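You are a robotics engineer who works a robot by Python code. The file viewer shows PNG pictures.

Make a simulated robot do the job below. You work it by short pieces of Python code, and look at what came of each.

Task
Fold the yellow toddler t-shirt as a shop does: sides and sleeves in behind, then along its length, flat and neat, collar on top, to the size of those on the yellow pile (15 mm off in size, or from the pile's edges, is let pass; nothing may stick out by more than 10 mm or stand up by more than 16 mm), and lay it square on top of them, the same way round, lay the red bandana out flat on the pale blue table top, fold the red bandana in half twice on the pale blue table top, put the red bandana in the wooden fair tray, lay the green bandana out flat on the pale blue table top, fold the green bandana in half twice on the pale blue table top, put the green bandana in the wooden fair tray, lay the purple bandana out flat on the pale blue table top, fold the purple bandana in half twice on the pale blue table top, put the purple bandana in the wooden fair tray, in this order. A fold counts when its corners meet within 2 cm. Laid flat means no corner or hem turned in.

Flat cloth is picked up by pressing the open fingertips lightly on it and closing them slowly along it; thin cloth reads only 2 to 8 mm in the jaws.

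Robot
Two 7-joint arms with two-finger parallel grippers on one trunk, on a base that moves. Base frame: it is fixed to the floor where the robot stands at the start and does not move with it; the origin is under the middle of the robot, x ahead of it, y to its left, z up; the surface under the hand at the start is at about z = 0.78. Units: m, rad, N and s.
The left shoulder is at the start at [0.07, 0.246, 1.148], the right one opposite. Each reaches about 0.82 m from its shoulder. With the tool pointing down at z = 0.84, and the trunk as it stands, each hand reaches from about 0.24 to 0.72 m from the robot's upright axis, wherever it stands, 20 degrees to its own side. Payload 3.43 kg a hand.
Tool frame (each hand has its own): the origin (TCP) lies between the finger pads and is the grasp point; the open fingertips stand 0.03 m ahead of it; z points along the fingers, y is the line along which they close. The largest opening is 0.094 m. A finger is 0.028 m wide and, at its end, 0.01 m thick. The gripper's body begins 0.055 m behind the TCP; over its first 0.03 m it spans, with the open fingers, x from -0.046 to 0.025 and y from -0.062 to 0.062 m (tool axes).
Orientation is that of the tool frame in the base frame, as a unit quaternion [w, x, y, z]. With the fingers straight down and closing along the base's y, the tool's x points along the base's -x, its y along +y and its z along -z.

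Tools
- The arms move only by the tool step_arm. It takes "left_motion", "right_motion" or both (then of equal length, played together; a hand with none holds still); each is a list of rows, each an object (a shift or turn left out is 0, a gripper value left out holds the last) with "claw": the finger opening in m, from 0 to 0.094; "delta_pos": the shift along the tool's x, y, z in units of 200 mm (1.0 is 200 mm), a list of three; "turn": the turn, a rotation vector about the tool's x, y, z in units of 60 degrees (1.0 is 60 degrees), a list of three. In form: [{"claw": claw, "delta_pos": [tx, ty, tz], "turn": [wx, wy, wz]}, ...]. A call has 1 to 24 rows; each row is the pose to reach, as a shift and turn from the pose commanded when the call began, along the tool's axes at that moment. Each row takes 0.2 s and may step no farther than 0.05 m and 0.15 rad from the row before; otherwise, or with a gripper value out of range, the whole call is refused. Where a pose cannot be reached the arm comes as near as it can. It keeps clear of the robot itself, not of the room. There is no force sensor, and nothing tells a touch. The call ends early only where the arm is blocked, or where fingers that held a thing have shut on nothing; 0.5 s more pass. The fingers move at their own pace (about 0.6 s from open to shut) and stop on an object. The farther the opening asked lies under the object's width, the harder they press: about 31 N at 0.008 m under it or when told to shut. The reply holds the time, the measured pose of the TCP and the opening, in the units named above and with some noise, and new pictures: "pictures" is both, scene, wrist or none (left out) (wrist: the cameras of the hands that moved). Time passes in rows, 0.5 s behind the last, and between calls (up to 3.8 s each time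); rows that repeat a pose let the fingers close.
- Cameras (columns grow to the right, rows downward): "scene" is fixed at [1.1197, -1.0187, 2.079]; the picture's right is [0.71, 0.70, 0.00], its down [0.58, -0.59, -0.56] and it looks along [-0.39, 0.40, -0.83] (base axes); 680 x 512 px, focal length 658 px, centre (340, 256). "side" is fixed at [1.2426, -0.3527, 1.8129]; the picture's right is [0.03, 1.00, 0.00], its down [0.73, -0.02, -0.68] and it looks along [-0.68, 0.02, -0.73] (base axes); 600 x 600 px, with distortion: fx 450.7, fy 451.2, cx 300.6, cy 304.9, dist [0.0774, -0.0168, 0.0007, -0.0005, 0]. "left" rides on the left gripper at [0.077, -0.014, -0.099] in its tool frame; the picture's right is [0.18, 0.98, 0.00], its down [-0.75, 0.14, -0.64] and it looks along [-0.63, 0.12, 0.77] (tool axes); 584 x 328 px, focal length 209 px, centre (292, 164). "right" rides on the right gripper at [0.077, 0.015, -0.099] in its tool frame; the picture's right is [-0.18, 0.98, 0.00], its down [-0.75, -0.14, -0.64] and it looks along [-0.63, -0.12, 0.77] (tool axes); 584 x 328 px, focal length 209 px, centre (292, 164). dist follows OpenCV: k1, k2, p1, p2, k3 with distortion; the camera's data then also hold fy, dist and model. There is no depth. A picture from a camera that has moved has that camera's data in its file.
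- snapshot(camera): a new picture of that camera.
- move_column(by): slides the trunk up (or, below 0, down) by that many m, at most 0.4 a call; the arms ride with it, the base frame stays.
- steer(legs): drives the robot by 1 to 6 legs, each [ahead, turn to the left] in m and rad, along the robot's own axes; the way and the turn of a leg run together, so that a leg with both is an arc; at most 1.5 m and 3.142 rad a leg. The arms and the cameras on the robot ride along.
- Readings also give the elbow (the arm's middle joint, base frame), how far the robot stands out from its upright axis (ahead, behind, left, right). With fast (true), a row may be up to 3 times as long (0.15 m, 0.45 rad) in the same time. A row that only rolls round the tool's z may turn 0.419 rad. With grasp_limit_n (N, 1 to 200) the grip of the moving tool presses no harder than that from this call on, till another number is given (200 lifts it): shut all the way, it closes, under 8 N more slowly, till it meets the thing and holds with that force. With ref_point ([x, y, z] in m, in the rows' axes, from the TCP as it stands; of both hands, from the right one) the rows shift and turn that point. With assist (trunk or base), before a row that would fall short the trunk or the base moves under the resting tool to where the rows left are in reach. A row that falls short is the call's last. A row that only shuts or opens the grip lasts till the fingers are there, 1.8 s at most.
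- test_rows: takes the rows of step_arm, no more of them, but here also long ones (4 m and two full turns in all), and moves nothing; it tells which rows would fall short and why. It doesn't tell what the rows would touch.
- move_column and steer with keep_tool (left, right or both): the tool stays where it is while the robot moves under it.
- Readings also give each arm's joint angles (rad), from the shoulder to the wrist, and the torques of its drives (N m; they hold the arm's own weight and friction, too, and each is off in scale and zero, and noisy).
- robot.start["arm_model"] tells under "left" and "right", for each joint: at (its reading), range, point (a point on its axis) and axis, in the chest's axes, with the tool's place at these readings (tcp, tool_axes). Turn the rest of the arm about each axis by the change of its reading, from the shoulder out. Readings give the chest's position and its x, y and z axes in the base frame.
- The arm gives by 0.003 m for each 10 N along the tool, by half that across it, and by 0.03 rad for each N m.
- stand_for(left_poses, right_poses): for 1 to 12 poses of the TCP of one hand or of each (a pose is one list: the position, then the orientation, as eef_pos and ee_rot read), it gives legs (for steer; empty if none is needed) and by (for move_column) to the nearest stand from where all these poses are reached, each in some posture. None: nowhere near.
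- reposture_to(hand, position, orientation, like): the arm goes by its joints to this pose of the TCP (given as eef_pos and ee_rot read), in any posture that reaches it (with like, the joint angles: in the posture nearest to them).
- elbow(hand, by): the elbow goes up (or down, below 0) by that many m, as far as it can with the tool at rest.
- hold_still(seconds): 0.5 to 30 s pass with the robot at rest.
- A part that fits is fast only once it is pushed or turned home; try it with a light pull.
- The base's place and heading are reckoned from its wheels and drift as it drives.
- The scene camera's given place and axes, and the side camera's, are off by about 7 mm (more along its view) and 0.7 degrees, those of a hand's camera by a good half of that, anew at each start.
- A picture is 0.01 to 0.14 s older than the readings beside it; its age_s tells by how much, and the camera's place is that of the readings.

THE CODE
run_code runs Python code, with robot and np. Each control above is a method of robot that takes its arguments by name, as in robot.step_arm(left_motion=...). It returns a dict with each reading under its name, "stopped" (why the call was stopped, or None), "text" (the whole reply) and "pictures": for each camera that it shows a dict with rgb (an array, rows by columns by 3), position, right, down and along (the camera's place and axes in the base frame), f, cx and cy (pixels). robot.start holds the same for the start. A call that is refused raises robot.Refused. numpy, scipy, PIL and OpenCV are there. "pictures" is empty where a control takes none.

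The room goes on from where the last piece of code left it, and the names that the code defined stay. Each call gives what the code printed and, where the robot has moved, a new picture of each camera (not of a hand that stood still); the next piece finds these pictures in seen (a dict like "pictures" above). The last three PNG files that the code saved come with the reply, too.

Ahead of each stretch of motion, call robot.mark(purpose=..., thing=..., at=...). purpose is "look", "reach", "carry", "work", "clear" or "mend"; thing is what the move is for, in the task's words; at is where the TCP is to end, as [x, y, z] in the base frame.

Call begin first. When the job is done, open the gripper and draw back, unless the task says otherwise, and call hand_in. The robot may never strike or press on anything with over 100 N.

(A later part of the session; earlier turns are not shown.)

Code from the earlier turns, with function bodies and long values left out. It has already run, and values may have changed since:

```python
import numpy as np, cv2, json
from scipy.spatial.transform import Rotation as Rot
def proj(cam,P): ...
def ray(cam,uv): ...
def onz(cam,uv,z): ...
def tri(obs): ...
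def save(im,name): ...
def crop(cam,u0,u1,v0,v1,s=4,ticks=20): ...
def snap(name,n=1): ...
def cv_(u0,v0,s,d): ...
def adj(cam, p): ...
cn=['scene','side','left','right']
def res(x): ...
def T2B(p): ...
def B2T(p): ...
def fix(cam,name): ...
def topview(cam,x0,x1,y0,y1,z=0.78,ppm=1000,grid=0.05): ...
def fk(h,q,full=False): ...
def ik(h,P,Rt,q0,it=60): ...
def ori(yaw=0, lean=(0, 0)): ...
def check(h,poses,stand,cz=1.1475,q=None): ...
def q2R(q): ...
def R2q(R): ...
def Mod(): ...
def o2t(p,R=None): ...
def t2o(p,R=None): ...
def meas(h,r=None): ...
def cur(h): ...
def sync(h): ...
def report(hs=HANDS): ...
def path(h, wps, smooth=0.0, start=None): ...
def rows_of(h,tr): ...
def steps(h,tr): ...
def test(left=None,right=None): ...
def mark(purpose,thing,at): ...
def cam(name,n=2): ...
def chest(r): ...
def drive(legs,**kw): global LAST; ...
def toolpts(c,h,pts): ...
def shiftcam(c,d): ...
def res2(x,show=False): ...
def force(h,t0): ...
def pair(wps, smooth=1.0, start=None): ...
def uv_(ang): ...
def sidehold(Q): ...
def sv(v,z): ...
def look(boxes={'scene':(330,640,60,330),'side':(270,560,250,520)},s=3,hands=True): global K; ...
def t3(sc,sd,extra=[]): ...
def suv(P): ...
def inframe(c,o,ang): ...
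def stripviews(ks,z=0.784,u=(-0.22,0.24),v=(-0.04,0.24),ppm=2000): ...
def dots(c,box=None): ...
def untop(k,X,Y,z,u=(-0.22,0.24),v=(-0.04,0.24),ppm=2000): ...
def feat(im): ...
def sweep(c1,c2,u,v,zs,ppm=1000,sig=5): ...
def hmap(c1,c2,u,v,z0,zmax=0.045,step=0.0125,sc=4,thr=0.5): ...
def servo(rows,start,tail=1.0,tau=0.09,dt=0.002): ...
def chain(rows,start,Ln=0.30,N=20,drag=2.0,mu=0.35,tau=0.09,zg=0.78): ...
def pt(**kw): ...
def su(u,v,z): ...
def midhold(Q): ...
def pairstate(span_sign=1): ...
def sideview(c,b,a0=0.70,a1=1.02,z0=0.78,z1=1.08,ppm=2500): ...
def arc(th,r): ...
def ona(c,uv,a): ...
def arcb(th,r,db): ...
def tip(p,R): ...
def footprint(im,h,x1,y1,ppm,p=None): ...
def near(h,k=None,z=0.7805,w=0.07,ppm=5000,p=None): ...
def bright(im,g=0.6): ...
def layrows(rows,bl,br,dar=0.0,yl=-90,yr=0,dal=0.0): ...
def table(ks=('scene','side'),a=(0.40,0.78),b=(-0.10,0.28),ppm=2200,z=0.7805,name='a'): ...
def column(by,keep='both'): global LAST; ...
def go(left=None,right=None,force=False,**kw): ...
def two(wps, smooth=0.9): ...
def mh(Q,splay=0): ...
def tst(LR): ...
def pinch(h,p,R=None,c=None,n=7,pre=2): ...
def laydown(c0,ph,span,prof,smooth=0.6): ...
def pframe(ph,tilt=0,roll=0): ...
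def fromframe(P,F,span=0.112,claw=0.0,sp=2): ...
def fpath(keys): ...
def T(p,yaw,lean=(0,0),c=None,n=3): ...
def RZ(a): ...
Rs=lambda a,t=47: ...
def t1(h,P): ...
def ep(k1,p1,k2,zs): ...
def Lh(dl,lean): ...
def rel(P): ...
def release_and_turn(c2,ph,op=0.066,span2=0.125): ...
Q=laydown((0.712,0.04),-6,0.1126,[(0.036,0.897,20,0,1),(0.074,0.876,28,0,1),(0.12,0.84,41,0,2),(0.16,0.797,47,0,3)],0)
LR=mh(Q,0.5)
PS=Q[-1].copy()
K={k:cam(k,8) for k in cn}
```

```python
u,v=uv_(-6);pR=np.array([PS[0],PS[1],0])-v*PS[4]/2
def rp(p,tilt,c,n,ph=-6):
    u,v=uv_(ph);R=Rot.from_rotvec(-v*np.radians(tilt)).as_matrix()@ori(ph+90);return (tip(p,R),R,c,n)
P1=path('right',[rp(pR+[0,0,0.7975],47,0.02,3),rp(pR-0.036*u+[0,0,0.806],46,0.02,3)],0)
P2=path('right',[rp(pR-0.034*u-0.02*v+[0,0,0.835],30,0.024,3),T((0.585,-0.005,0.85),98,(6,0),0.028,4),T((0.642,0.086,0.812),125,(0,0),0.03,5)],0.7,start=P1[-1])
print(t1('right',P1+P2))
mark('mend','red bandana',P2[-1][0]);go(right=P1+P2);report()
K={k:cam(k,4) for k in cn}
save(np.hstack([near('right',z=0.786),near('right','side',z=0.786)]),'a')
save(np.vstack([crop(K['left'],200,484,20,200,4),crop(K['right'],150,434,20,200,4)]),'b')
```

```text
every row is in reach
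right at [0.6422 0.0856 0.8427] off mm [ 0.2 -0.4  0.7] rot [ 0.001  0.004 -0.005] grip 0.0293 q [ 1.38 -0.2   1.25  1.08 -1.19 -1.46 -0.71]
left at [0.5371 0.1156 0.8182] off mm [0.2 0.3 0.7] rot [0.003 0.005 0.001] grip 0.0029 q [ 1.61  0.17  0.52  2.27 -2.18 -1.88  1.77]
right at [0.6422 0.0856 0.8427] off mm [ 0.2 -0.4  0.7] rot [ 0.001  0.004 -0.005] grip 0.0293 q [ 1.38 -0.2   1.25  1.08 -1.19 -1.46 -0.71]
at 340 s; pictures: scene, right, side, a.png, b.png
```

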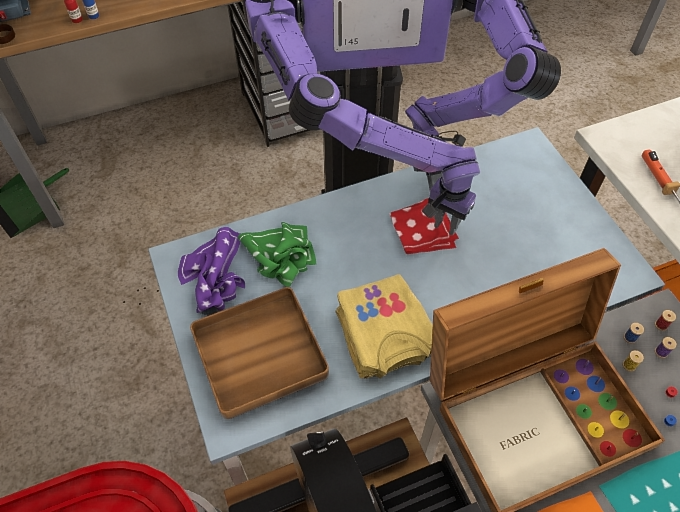

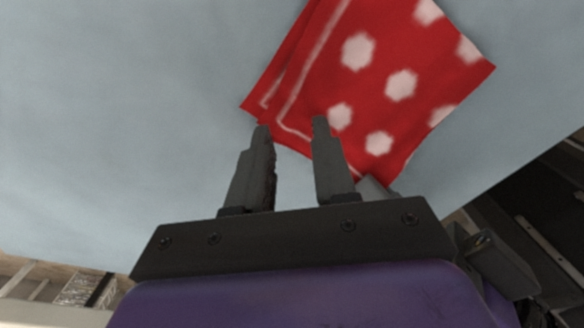

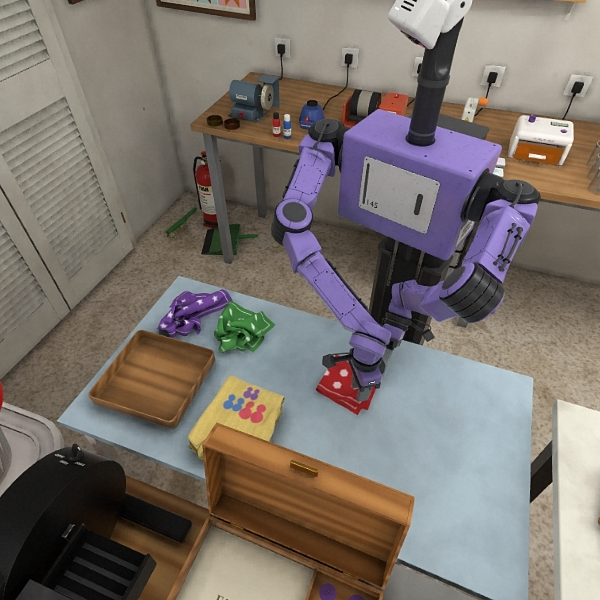

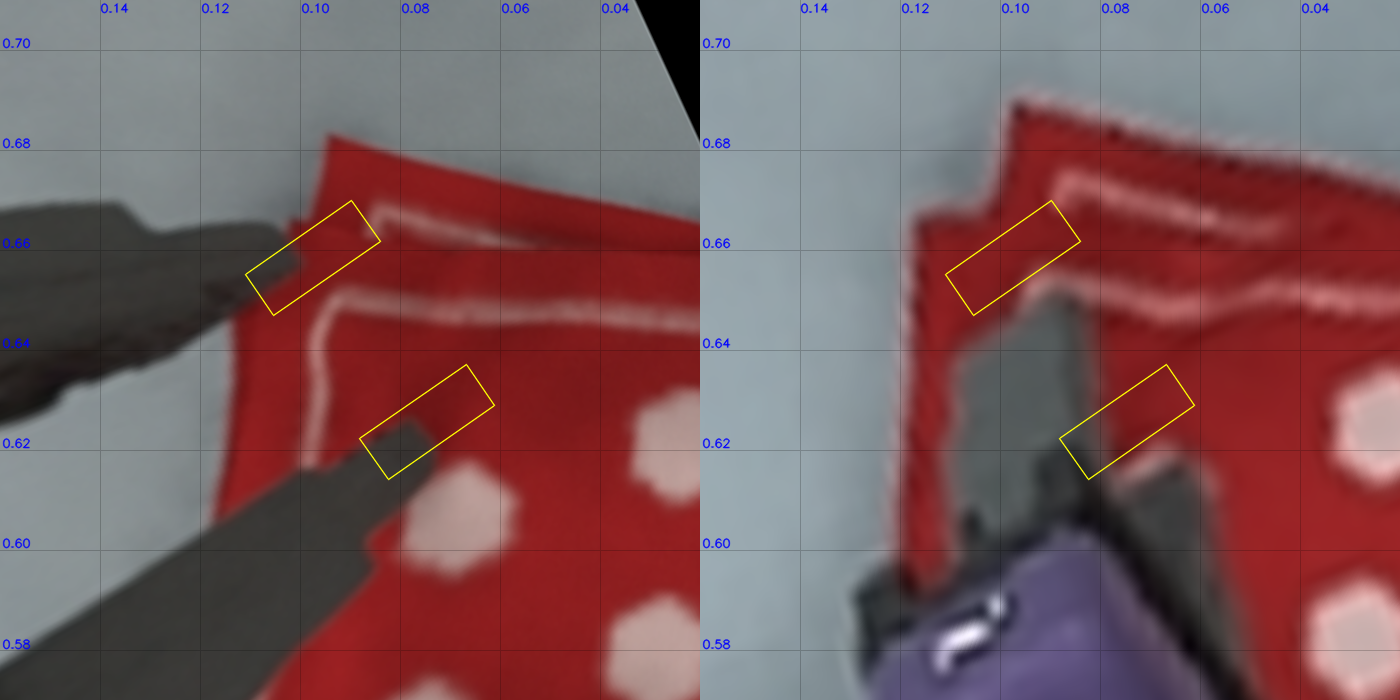

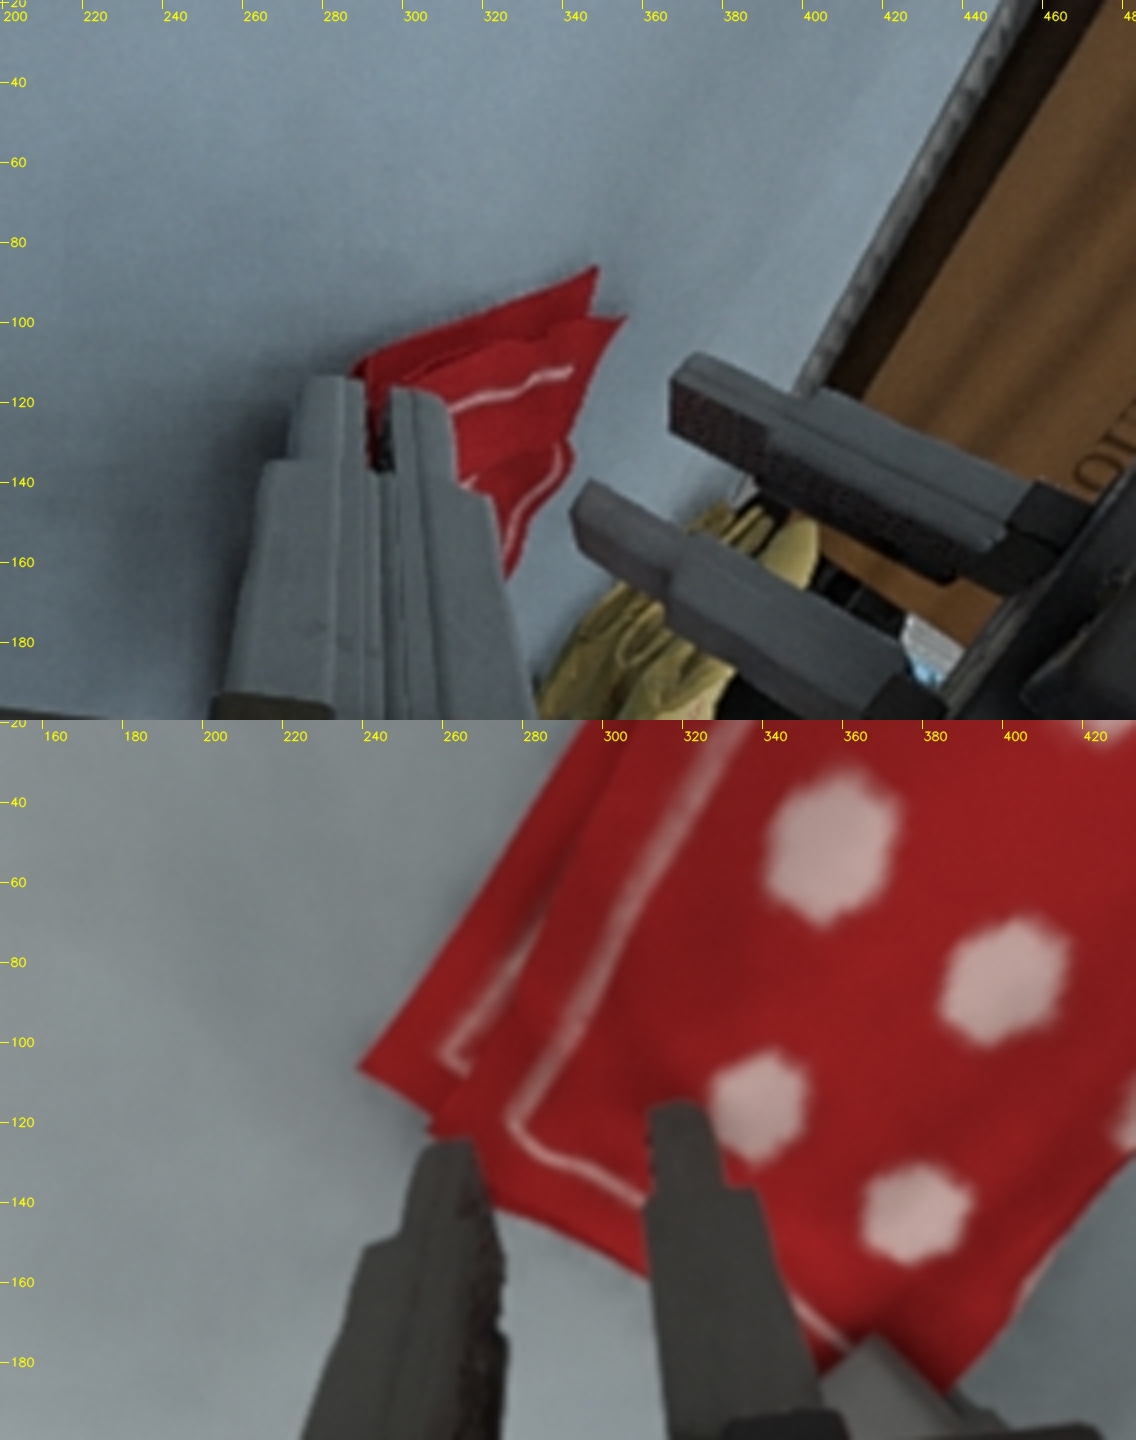

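```python
d=np.array([np.cos(np.radians(35)),np.sin(np.radians(35)),0]);c=np.array([0.639,0.082,0.7805])
P=path('right',[T(c+[0,0,0.012],125,(0,0),0.031,2),T(c,125,(0,0),0.031,2),T(c,125,(0,0),0.031,1),T(c-0.011*d,125,(0,0),0.0,6),T(c-0.011*d,125,(0,0),0.0,1),T(c-0.016*d+[0,0,0.014],125,(0,0),0.0,2)],0)
mark('mend','red bandana',P[-1][0]);go(right=P);report()
K={k:cam(k,4) for k in cn}
save(np.vstack([crop(K['left'],200,484,40,220,4),crop(K['right'],150,434,20,200,4)]),'b')
table(a=(0.50,0.72),b=(-0.05,0.15),ppm=3200,z=0.784)
```

```text
right at [0.6261 0.0724 0.8248] off mm [ 0.2 -0.5  0.3] rot [ 0.002  0.001 -0.005] grip 0.002 q [ 1.36 -0.13  1.22  1.18 -1.24 -1.41 -0.68]
left at [0.5371 0.1158 0.8182] off mm [0.2 0.6 0.7] rot [0.003 0.005 0.001] grip 0.0029 q [ 1.61  0.17  0.52  2.27 -2.18 -1.88  1.77]
right at [0.6261 0.0724 0.8248] off mm [ 0.2 -0.5  0.3] rot [ 0.002  0.001 -0.005] grip 0.002 q [ 1.36 -0.13  1.22  1.18 -1.24 -1.41 -0.68]
at 344 s; pictures: scene, right, side, b.png, a.png
```

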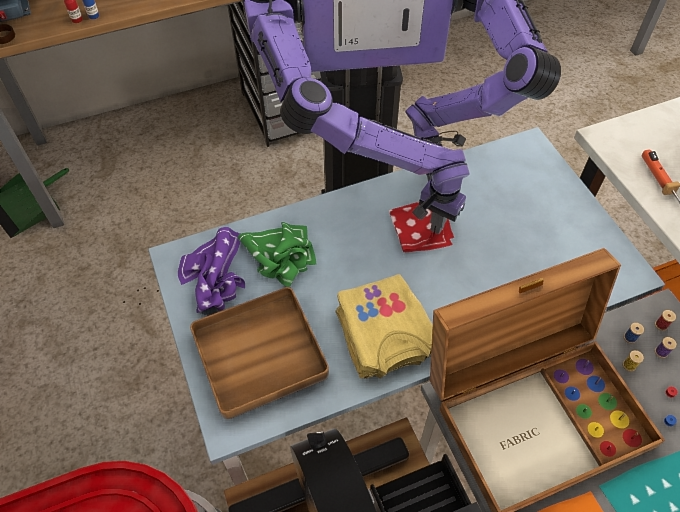

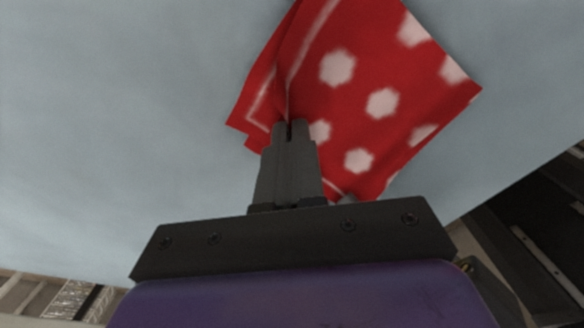

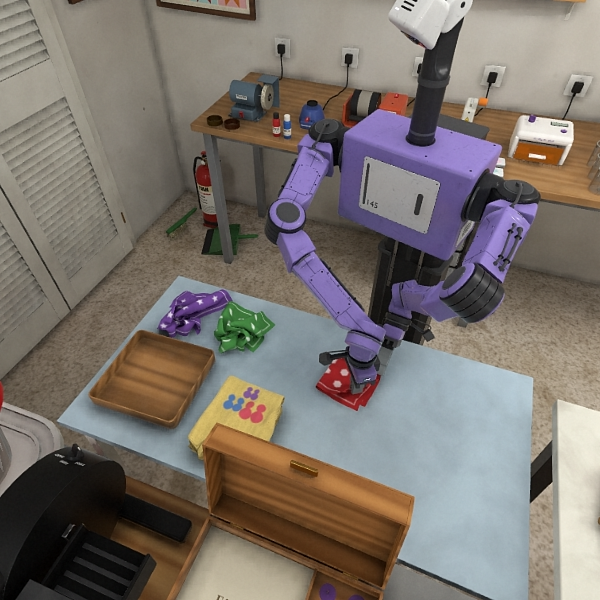

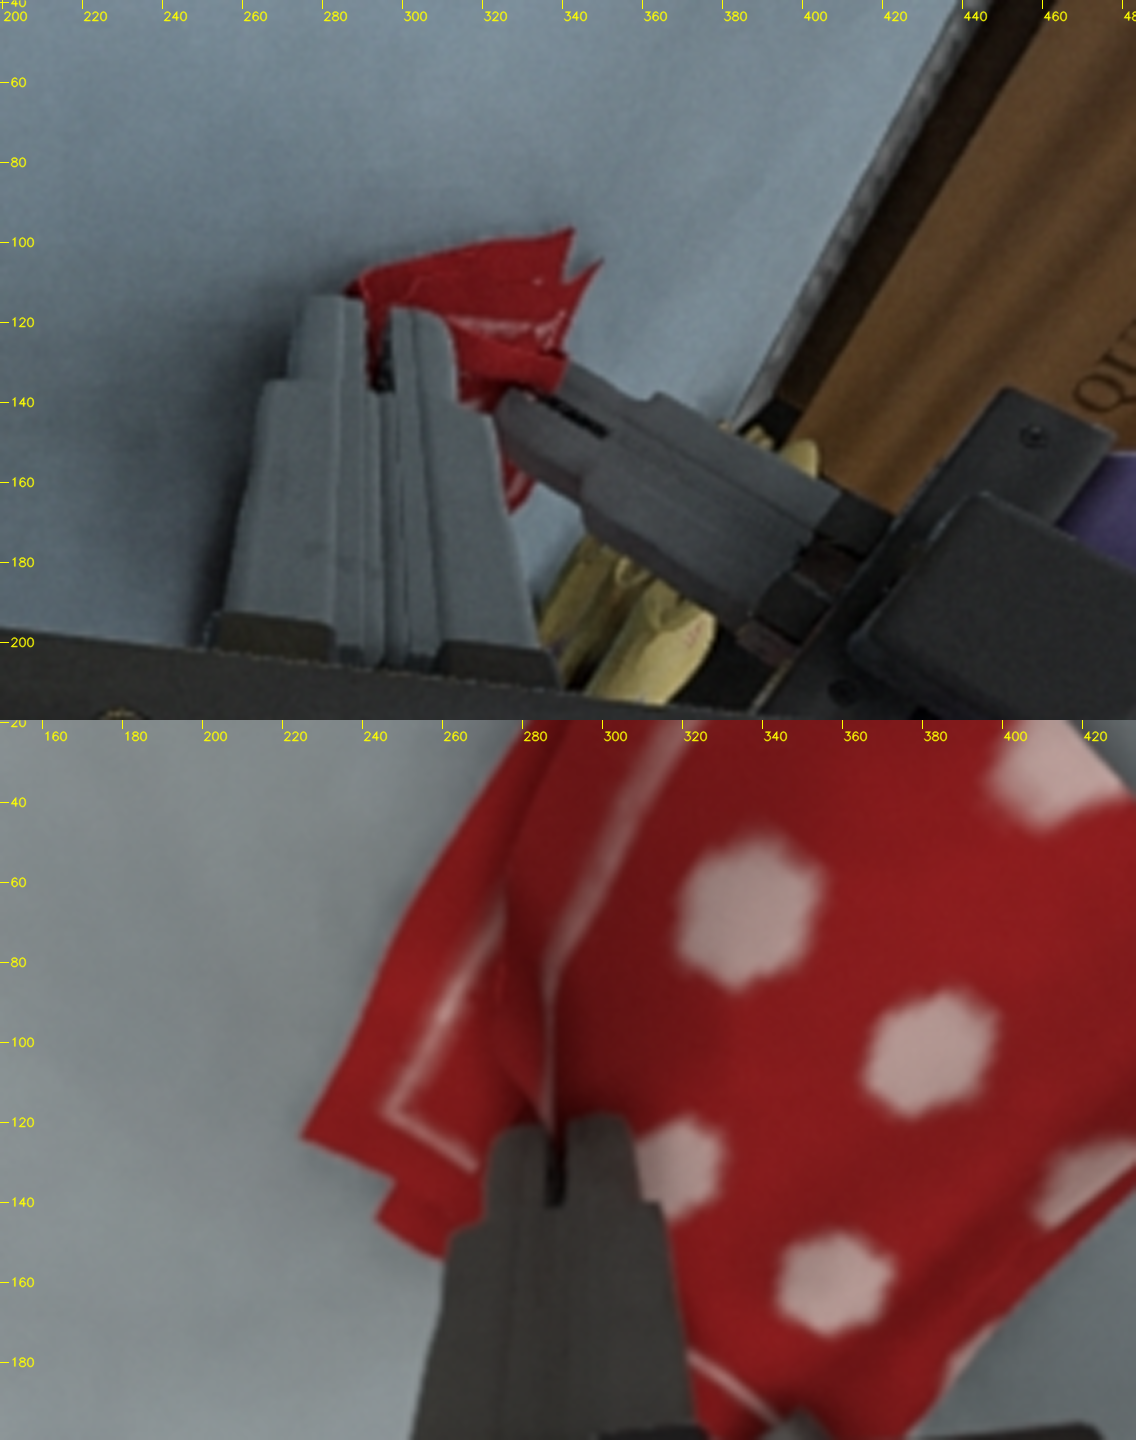

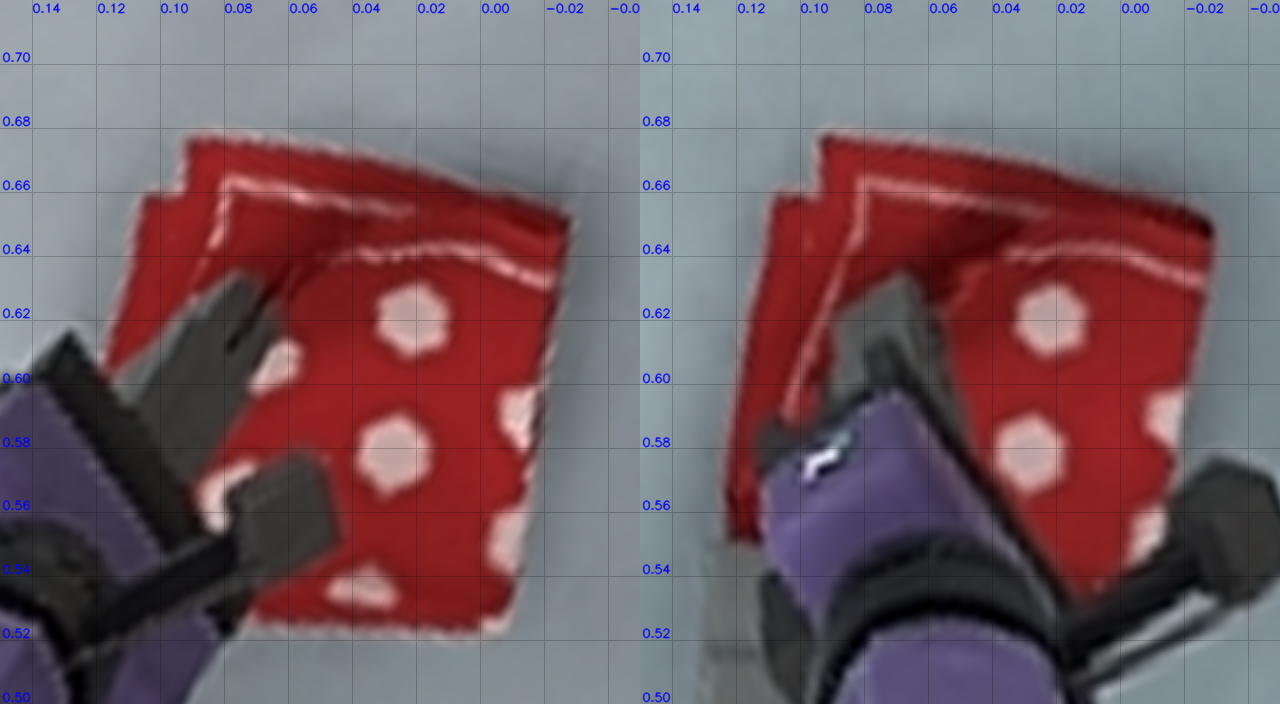

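```python
u,v=uv_(-6);pL=np.array([PS[0],PS[1],0])+v*PS[4]/2
def lp(p,tilt,c,n,ph=-6):
    u,v=uv_(ph);R=Rot.from_rotvec(-v*np.radians(tilt)).as_matrix()@ori(ph-90);return (tip(p,R),R,c,n)
L1=path('left',[lp(pL+[0,0,0.7975],47,0.02,3),lp(pL-0.036*u+[0,0,0.806],46,0.02,3)],0)
L2=path('left',[lp(pL-0.030*u+0.025*v+[0,0,0.83],30,0.03,3),T((0.575,0.145,0.838),-100,(7,-4),0.04,4),T((0.618,0.098,0.812),-105,(0,0),0.046,4)],0.7,start=L1[-1])
R1=path('right',[T((0.612,0.058,0.812),125,(8,20),0.0,4),T((0.597,0.038,0.816),125,(18,47),0.0,5)],0.7)
n=len(L1+L2);R1=R1+[R1[-1]]*(n-len(R1))
print(tst((L1+L2,R1)))
```

```text
every row is in reach
at 344 s; pictures: scene, side
```

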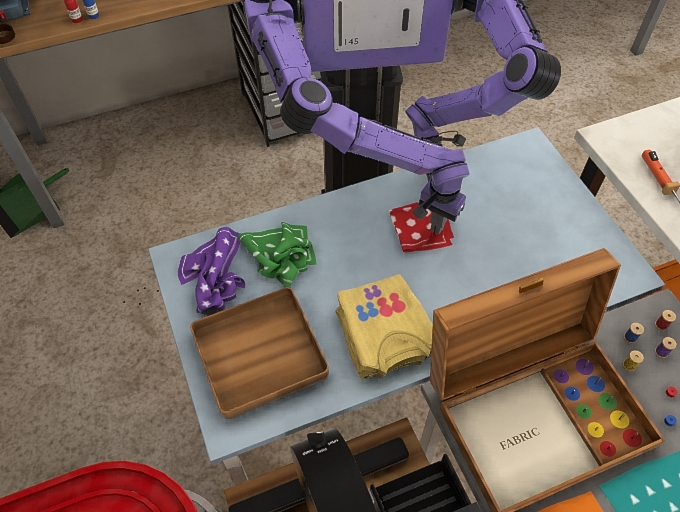

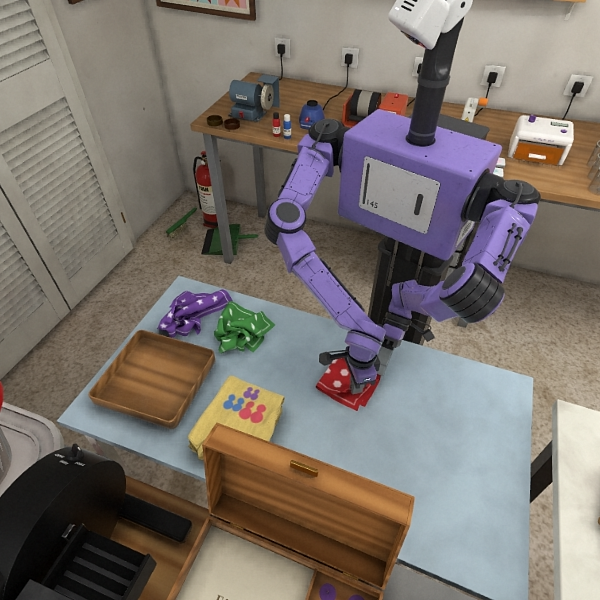

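```python
p,R,c=R1[-1];print(p+R@[0.077,0.015,-0.099])
mark('mend','red bandana',L2[-1][0]);go(L1+L2,R1);report()
K={k:cam(k,4) for k in cn}
save(np.vstack([crop(K['left'],150,434,0,180,4),crop(K['right'],150,434,20,200,4)]),'b')
save(np.hstack([near('left',z=0.784,w=0.09,ppm=4000),near('left','side',z=0.784,w=0.09,ppm=4000)]),'a')
```

```text
[ 0.60054848 -0.10765016  0.85560352]
left at [0.6176 0.0984 0.8425] off mm [-0.4  0.4  0.5] rot [ 0.002 -0.004  0.001] grip 0.0461 q [ 1.97  0.36  0.56  1.93 -1.22 -0.77 -0.06]
right at [0.5883 0.0161 0.8365] off mm [-0.4 -0.3  1.3] rot [-0.003  0.002 -0.005] grip 0.002 q [ 1.09  0.59  1.38  1.77 -1.6  -0.44 -1.31]
left at [0.6176 0.0984 0.8425] off mm [-0.4  0.4  0.5] rot [ 0.002 -0.004  0.001] grip 0.0461 q [ 1.97  0.36  0.56  1.93 -1.22 -0.77 -0.06]
right at [0.5883 0.0161 0.8365] off mm [-0.4 -0.3  1.3] rot [-0.003  0.002 -0.005] grip 0.002 q [ 1.09  0.59  1.38  1.77 -1.6  -0.44 -1.31]
at 348 s; pictures: scene, right, left, side, b.png, a.png
```

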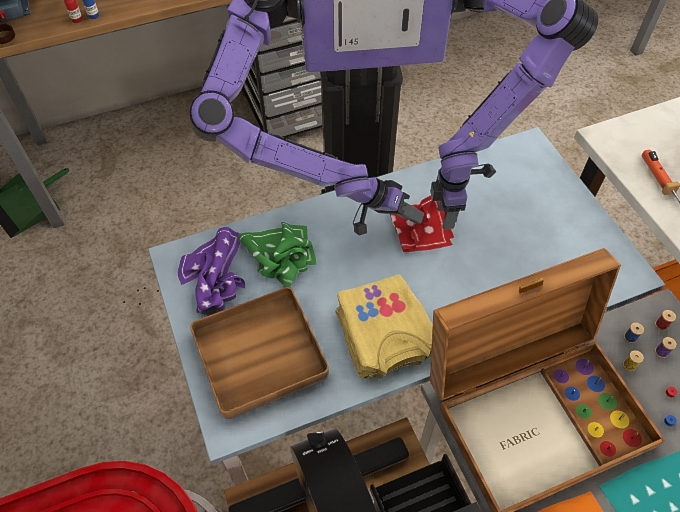

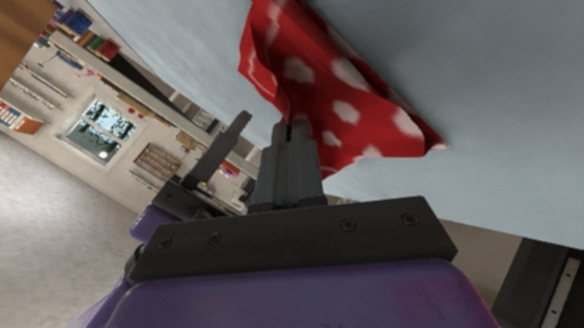

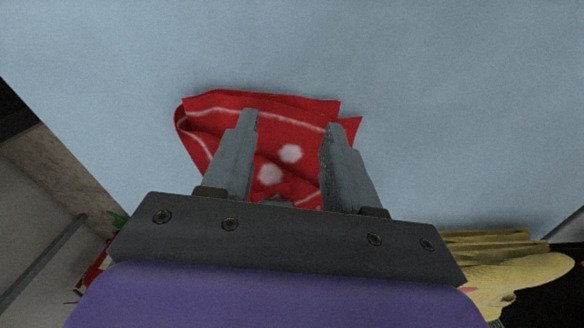

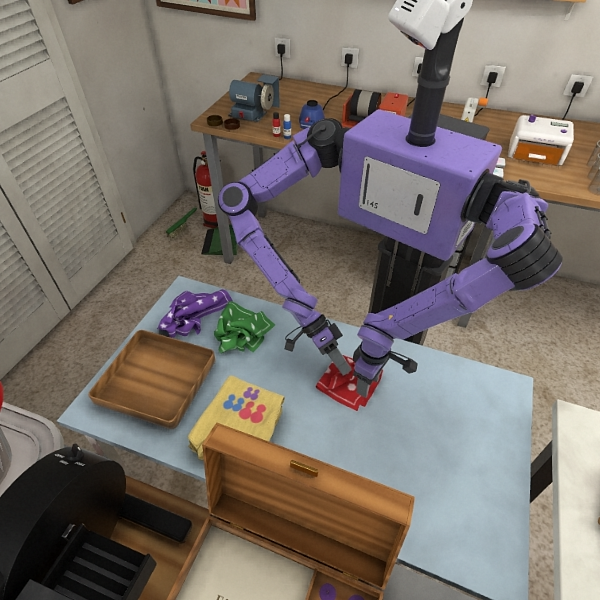

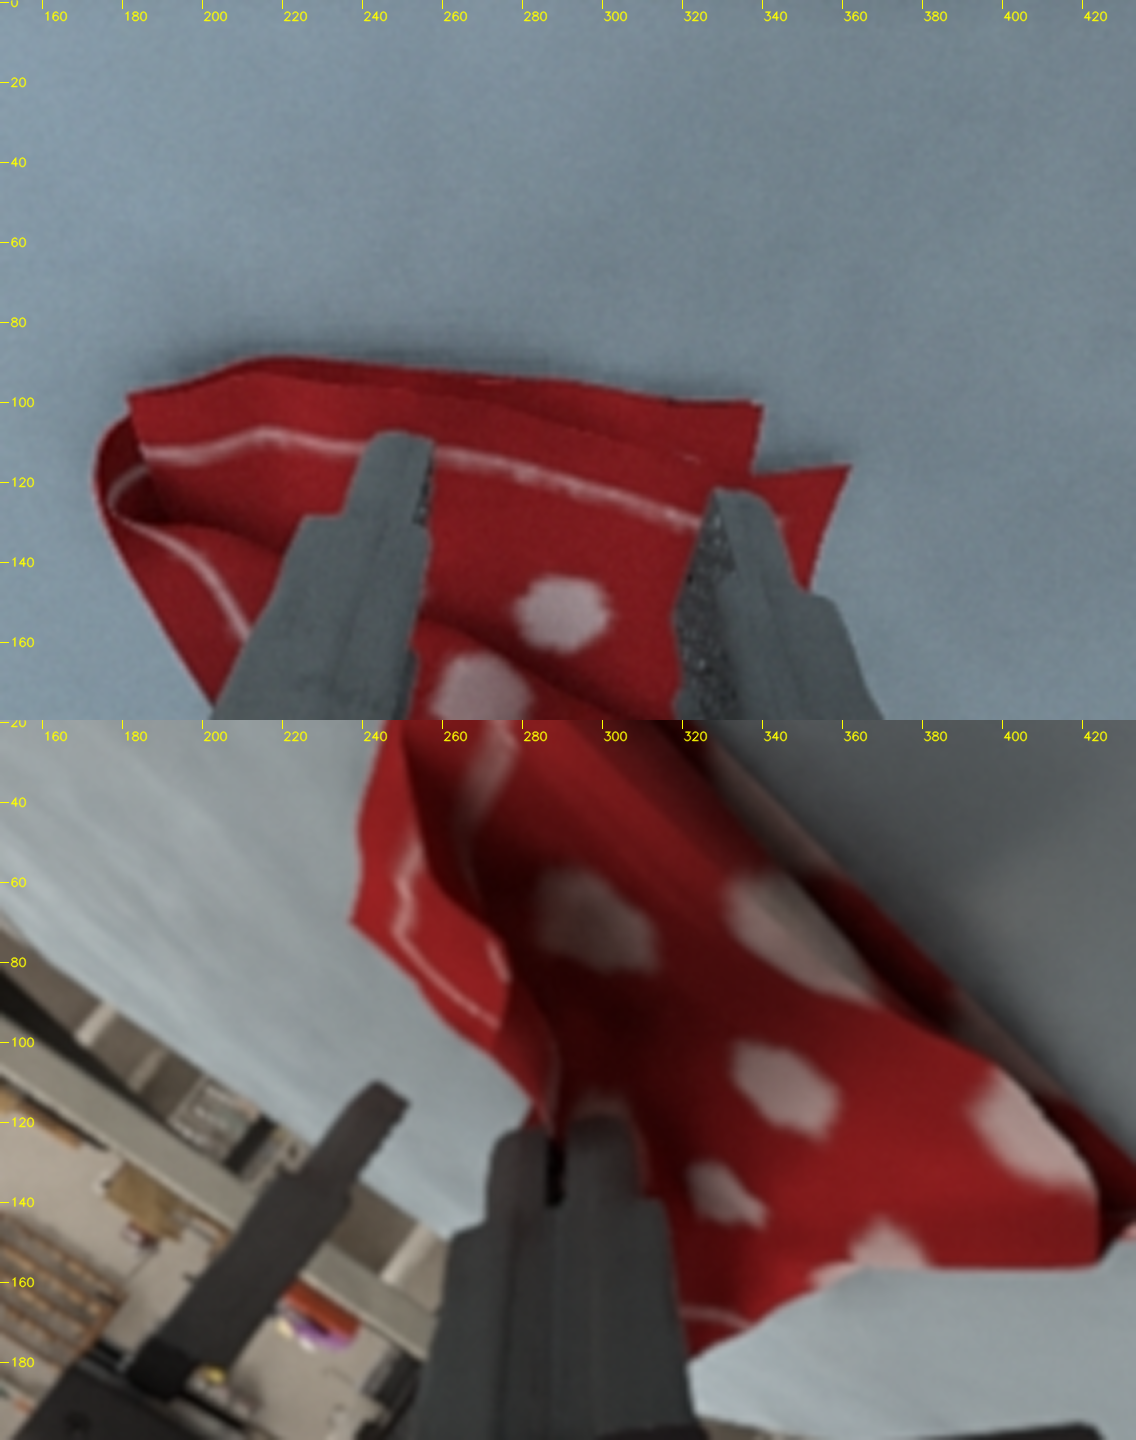

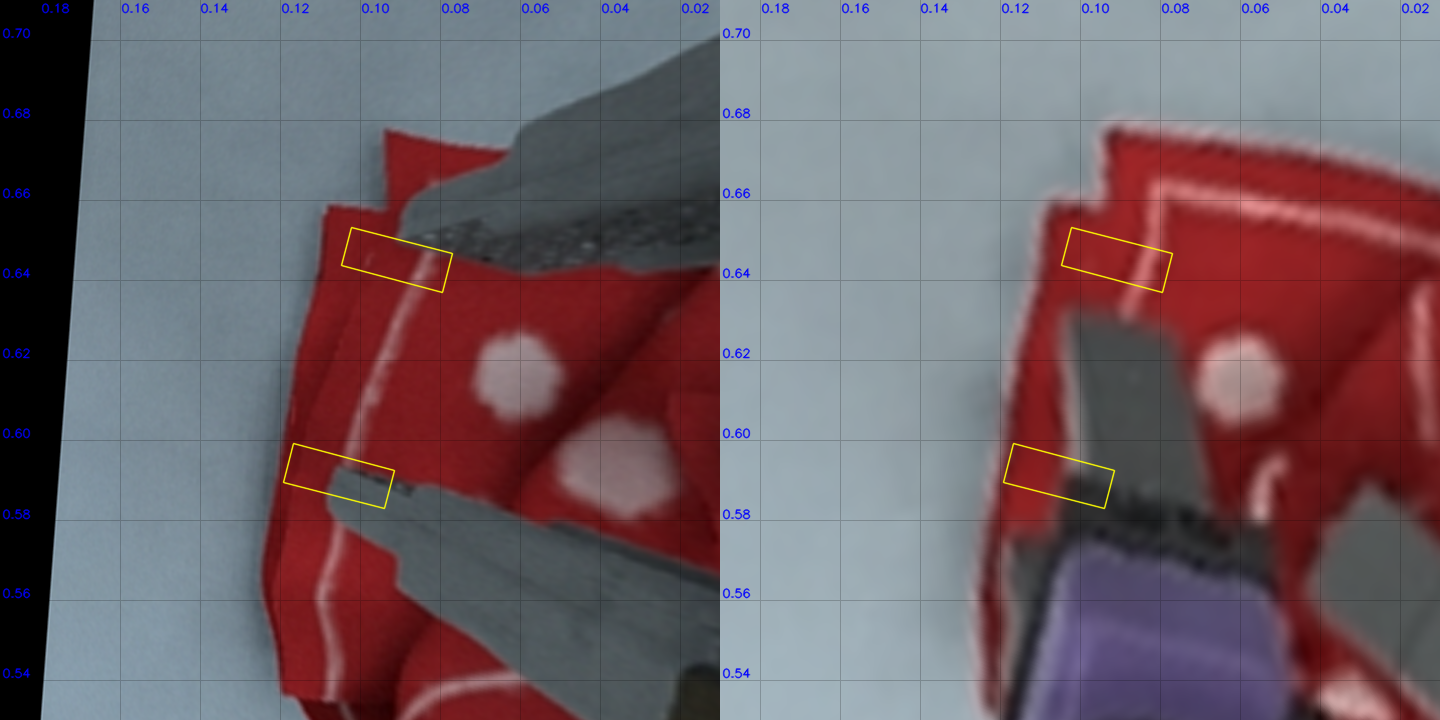

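```python
def inch(h,c,yaw,dirdeg,op0,op1,op2,n1=4,n2=5,pre=2):
    # fingers pressed at c; close op0->op1 with the leading finger still, then open op1->op2 with the trailing finger still; the layer moves toward dirdeg
    d=np.array([np.cos(np.radians(dirdeg)),np.sin(np.radians(dirdeg)),0]);c=np.array(c,float)
    A=path(h,[T(c+[0,0,0.012],yaw,(0,0),op0,pre),T(c,yaw,(0,0),op0,2),T(c,yaw,(0,0),op0,1)],0)
    c1=c+d*(op0-op1)/2;c2=c1+d*(op2-op1)/2
    B=path(h,[T(c1,yaw,(0,0),op1,n1),T(c1,yaw,(0,0),op1,1)],0,start=A[-1])
    C=path(h,[T(c2,yaw,(0,0),op2,n2),T(c2,yaw,(0,0),op2,1)],0,start=B[-1])
    lag=lambda P,c0:[(p,R,cc) for (p,R,_),cc in zip(P,[c0]+[q[2] for q in P[:-1]])]
    return A,lag(B,op0),lag(C,op1),c2
A,B,C,c2=inch('left',(0.603,0.087,0.7795),-118,152,0.047,0.031,0.051,pre=3)
print(t1('left',A+B+C))
mark('mend','red bandana',C[-1][0]);go(left=A+B);report()
K={k:cam(k,4) for k in cn}
save(crop(K['left'],130,454,20,200,4),'b')
save(np.hstack([near('left',z=0.783,w=0.09,ppm=4000),near('left','side',z=0.783,w=0.09,ppm=4000)]),'a')
```

```text
every row is in reach
left at [0.5962 0.0909 0.8122] off mm [0.3 0.1 2.7] rot [-0.001 -0.001 -0.005] grip 0.0302 q [ 1.88  0.31  0.57  1.92 -1.35 -0.74 -0.17]
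left at [0.5962 0.0909 0.8122] off mm [0.3 0.1 2.7] rot [-0.001 -0.001 -0.005] grip 0.0302 q [ 1.88  0.31  0.57  1.92 -1.35 -0.74 -0.17]
right at [0.5882 0.016  0.8366] off mm [-0.6 -0.4  1.4] rot [-0.003  0.002 -0.005] grip 0.002 q [ 1.09  0.59  1.38  1.77 -1.6  -0.44 -1.31]
at 351 s; pictures: scene, left, side, b.png, a.png
```

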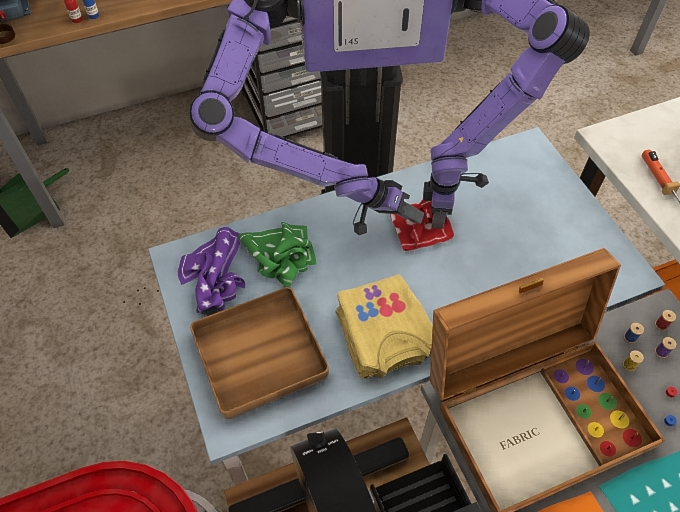

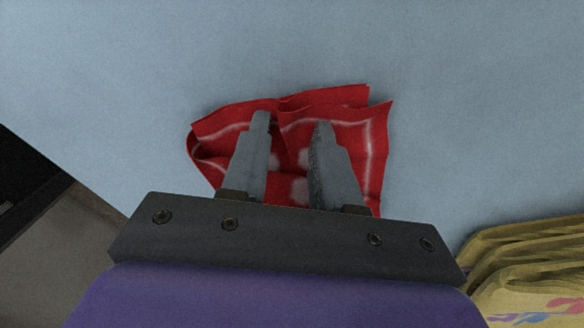

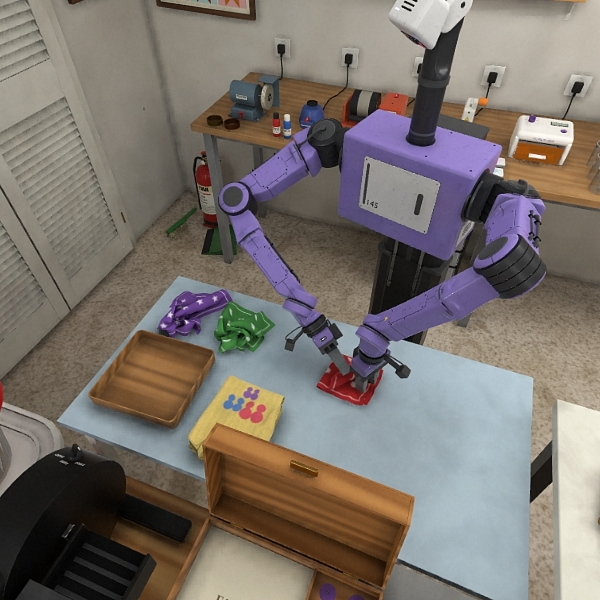

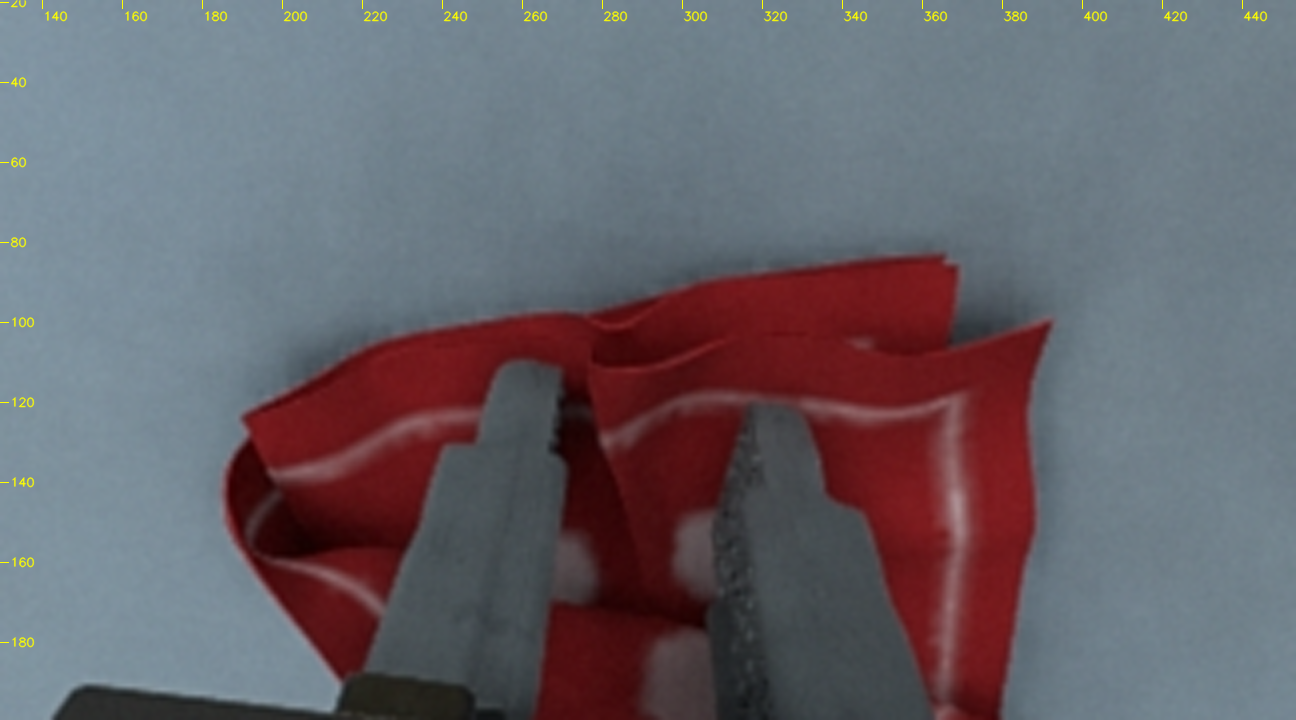

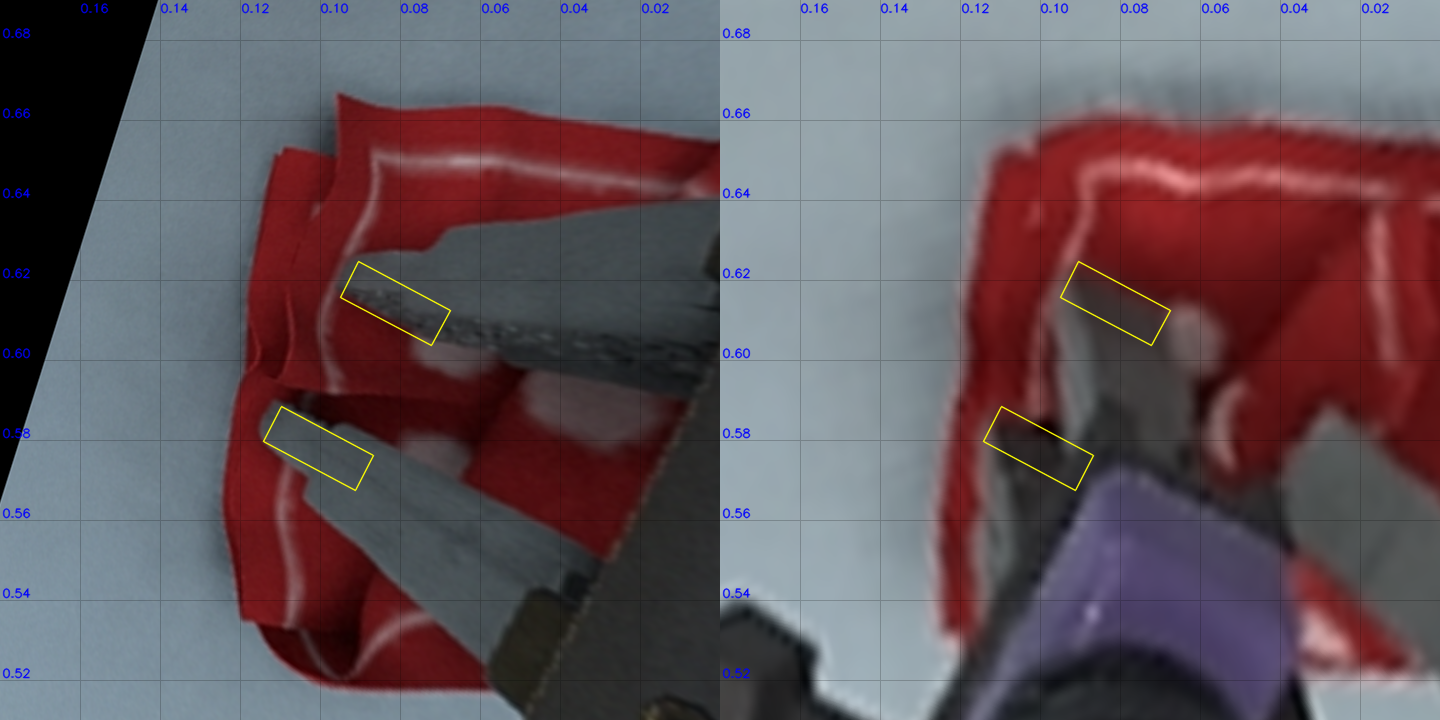

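```python
D=path('left',[T(c2+[0.002,0.004,0.022],-118,(0,0),0.051,2)],0,start=C[-1])
go(left=C+D);report()
K={k:cam(k,4) for k in cn}
save(crop(K['left'],130,454,20,200,4),'b')
save(np.hstack([near('left',z=0.783,w=0.09,ppm=4000),near('left','side',z=0.783,w=0.09,ppm=4000)]),'a')
```

```text
left at [0.5886 0.0998 0.832 ] off mm [-0.5  0.4  0.5] rot [ 0.001 -0.004 -0.001] grip 0.0513 q [ 1.96  0.35  0.56  2.   -1.35 -0.75 -0.14]
left at [0.5886 0.0998 0.832 ] off mm [-0.5  0.4  0.5] rot [ 0.001 -0.004 -0.001] grip 0.0513 q [ 1.96  0.35  0.56  2.   -1.35 -0.75 -0.14]
right at [0.5884 0.016  0.8365] off mm [-0.4 -0.4  1.3] rot [-0.003  0.002 -0.005] grip 0.002 q [ 1.09  0.59  1.38  1.77 -1.6  -0.44 -1.31]
at 353 s; pictures: scene, left, side, b.png, a.png
```

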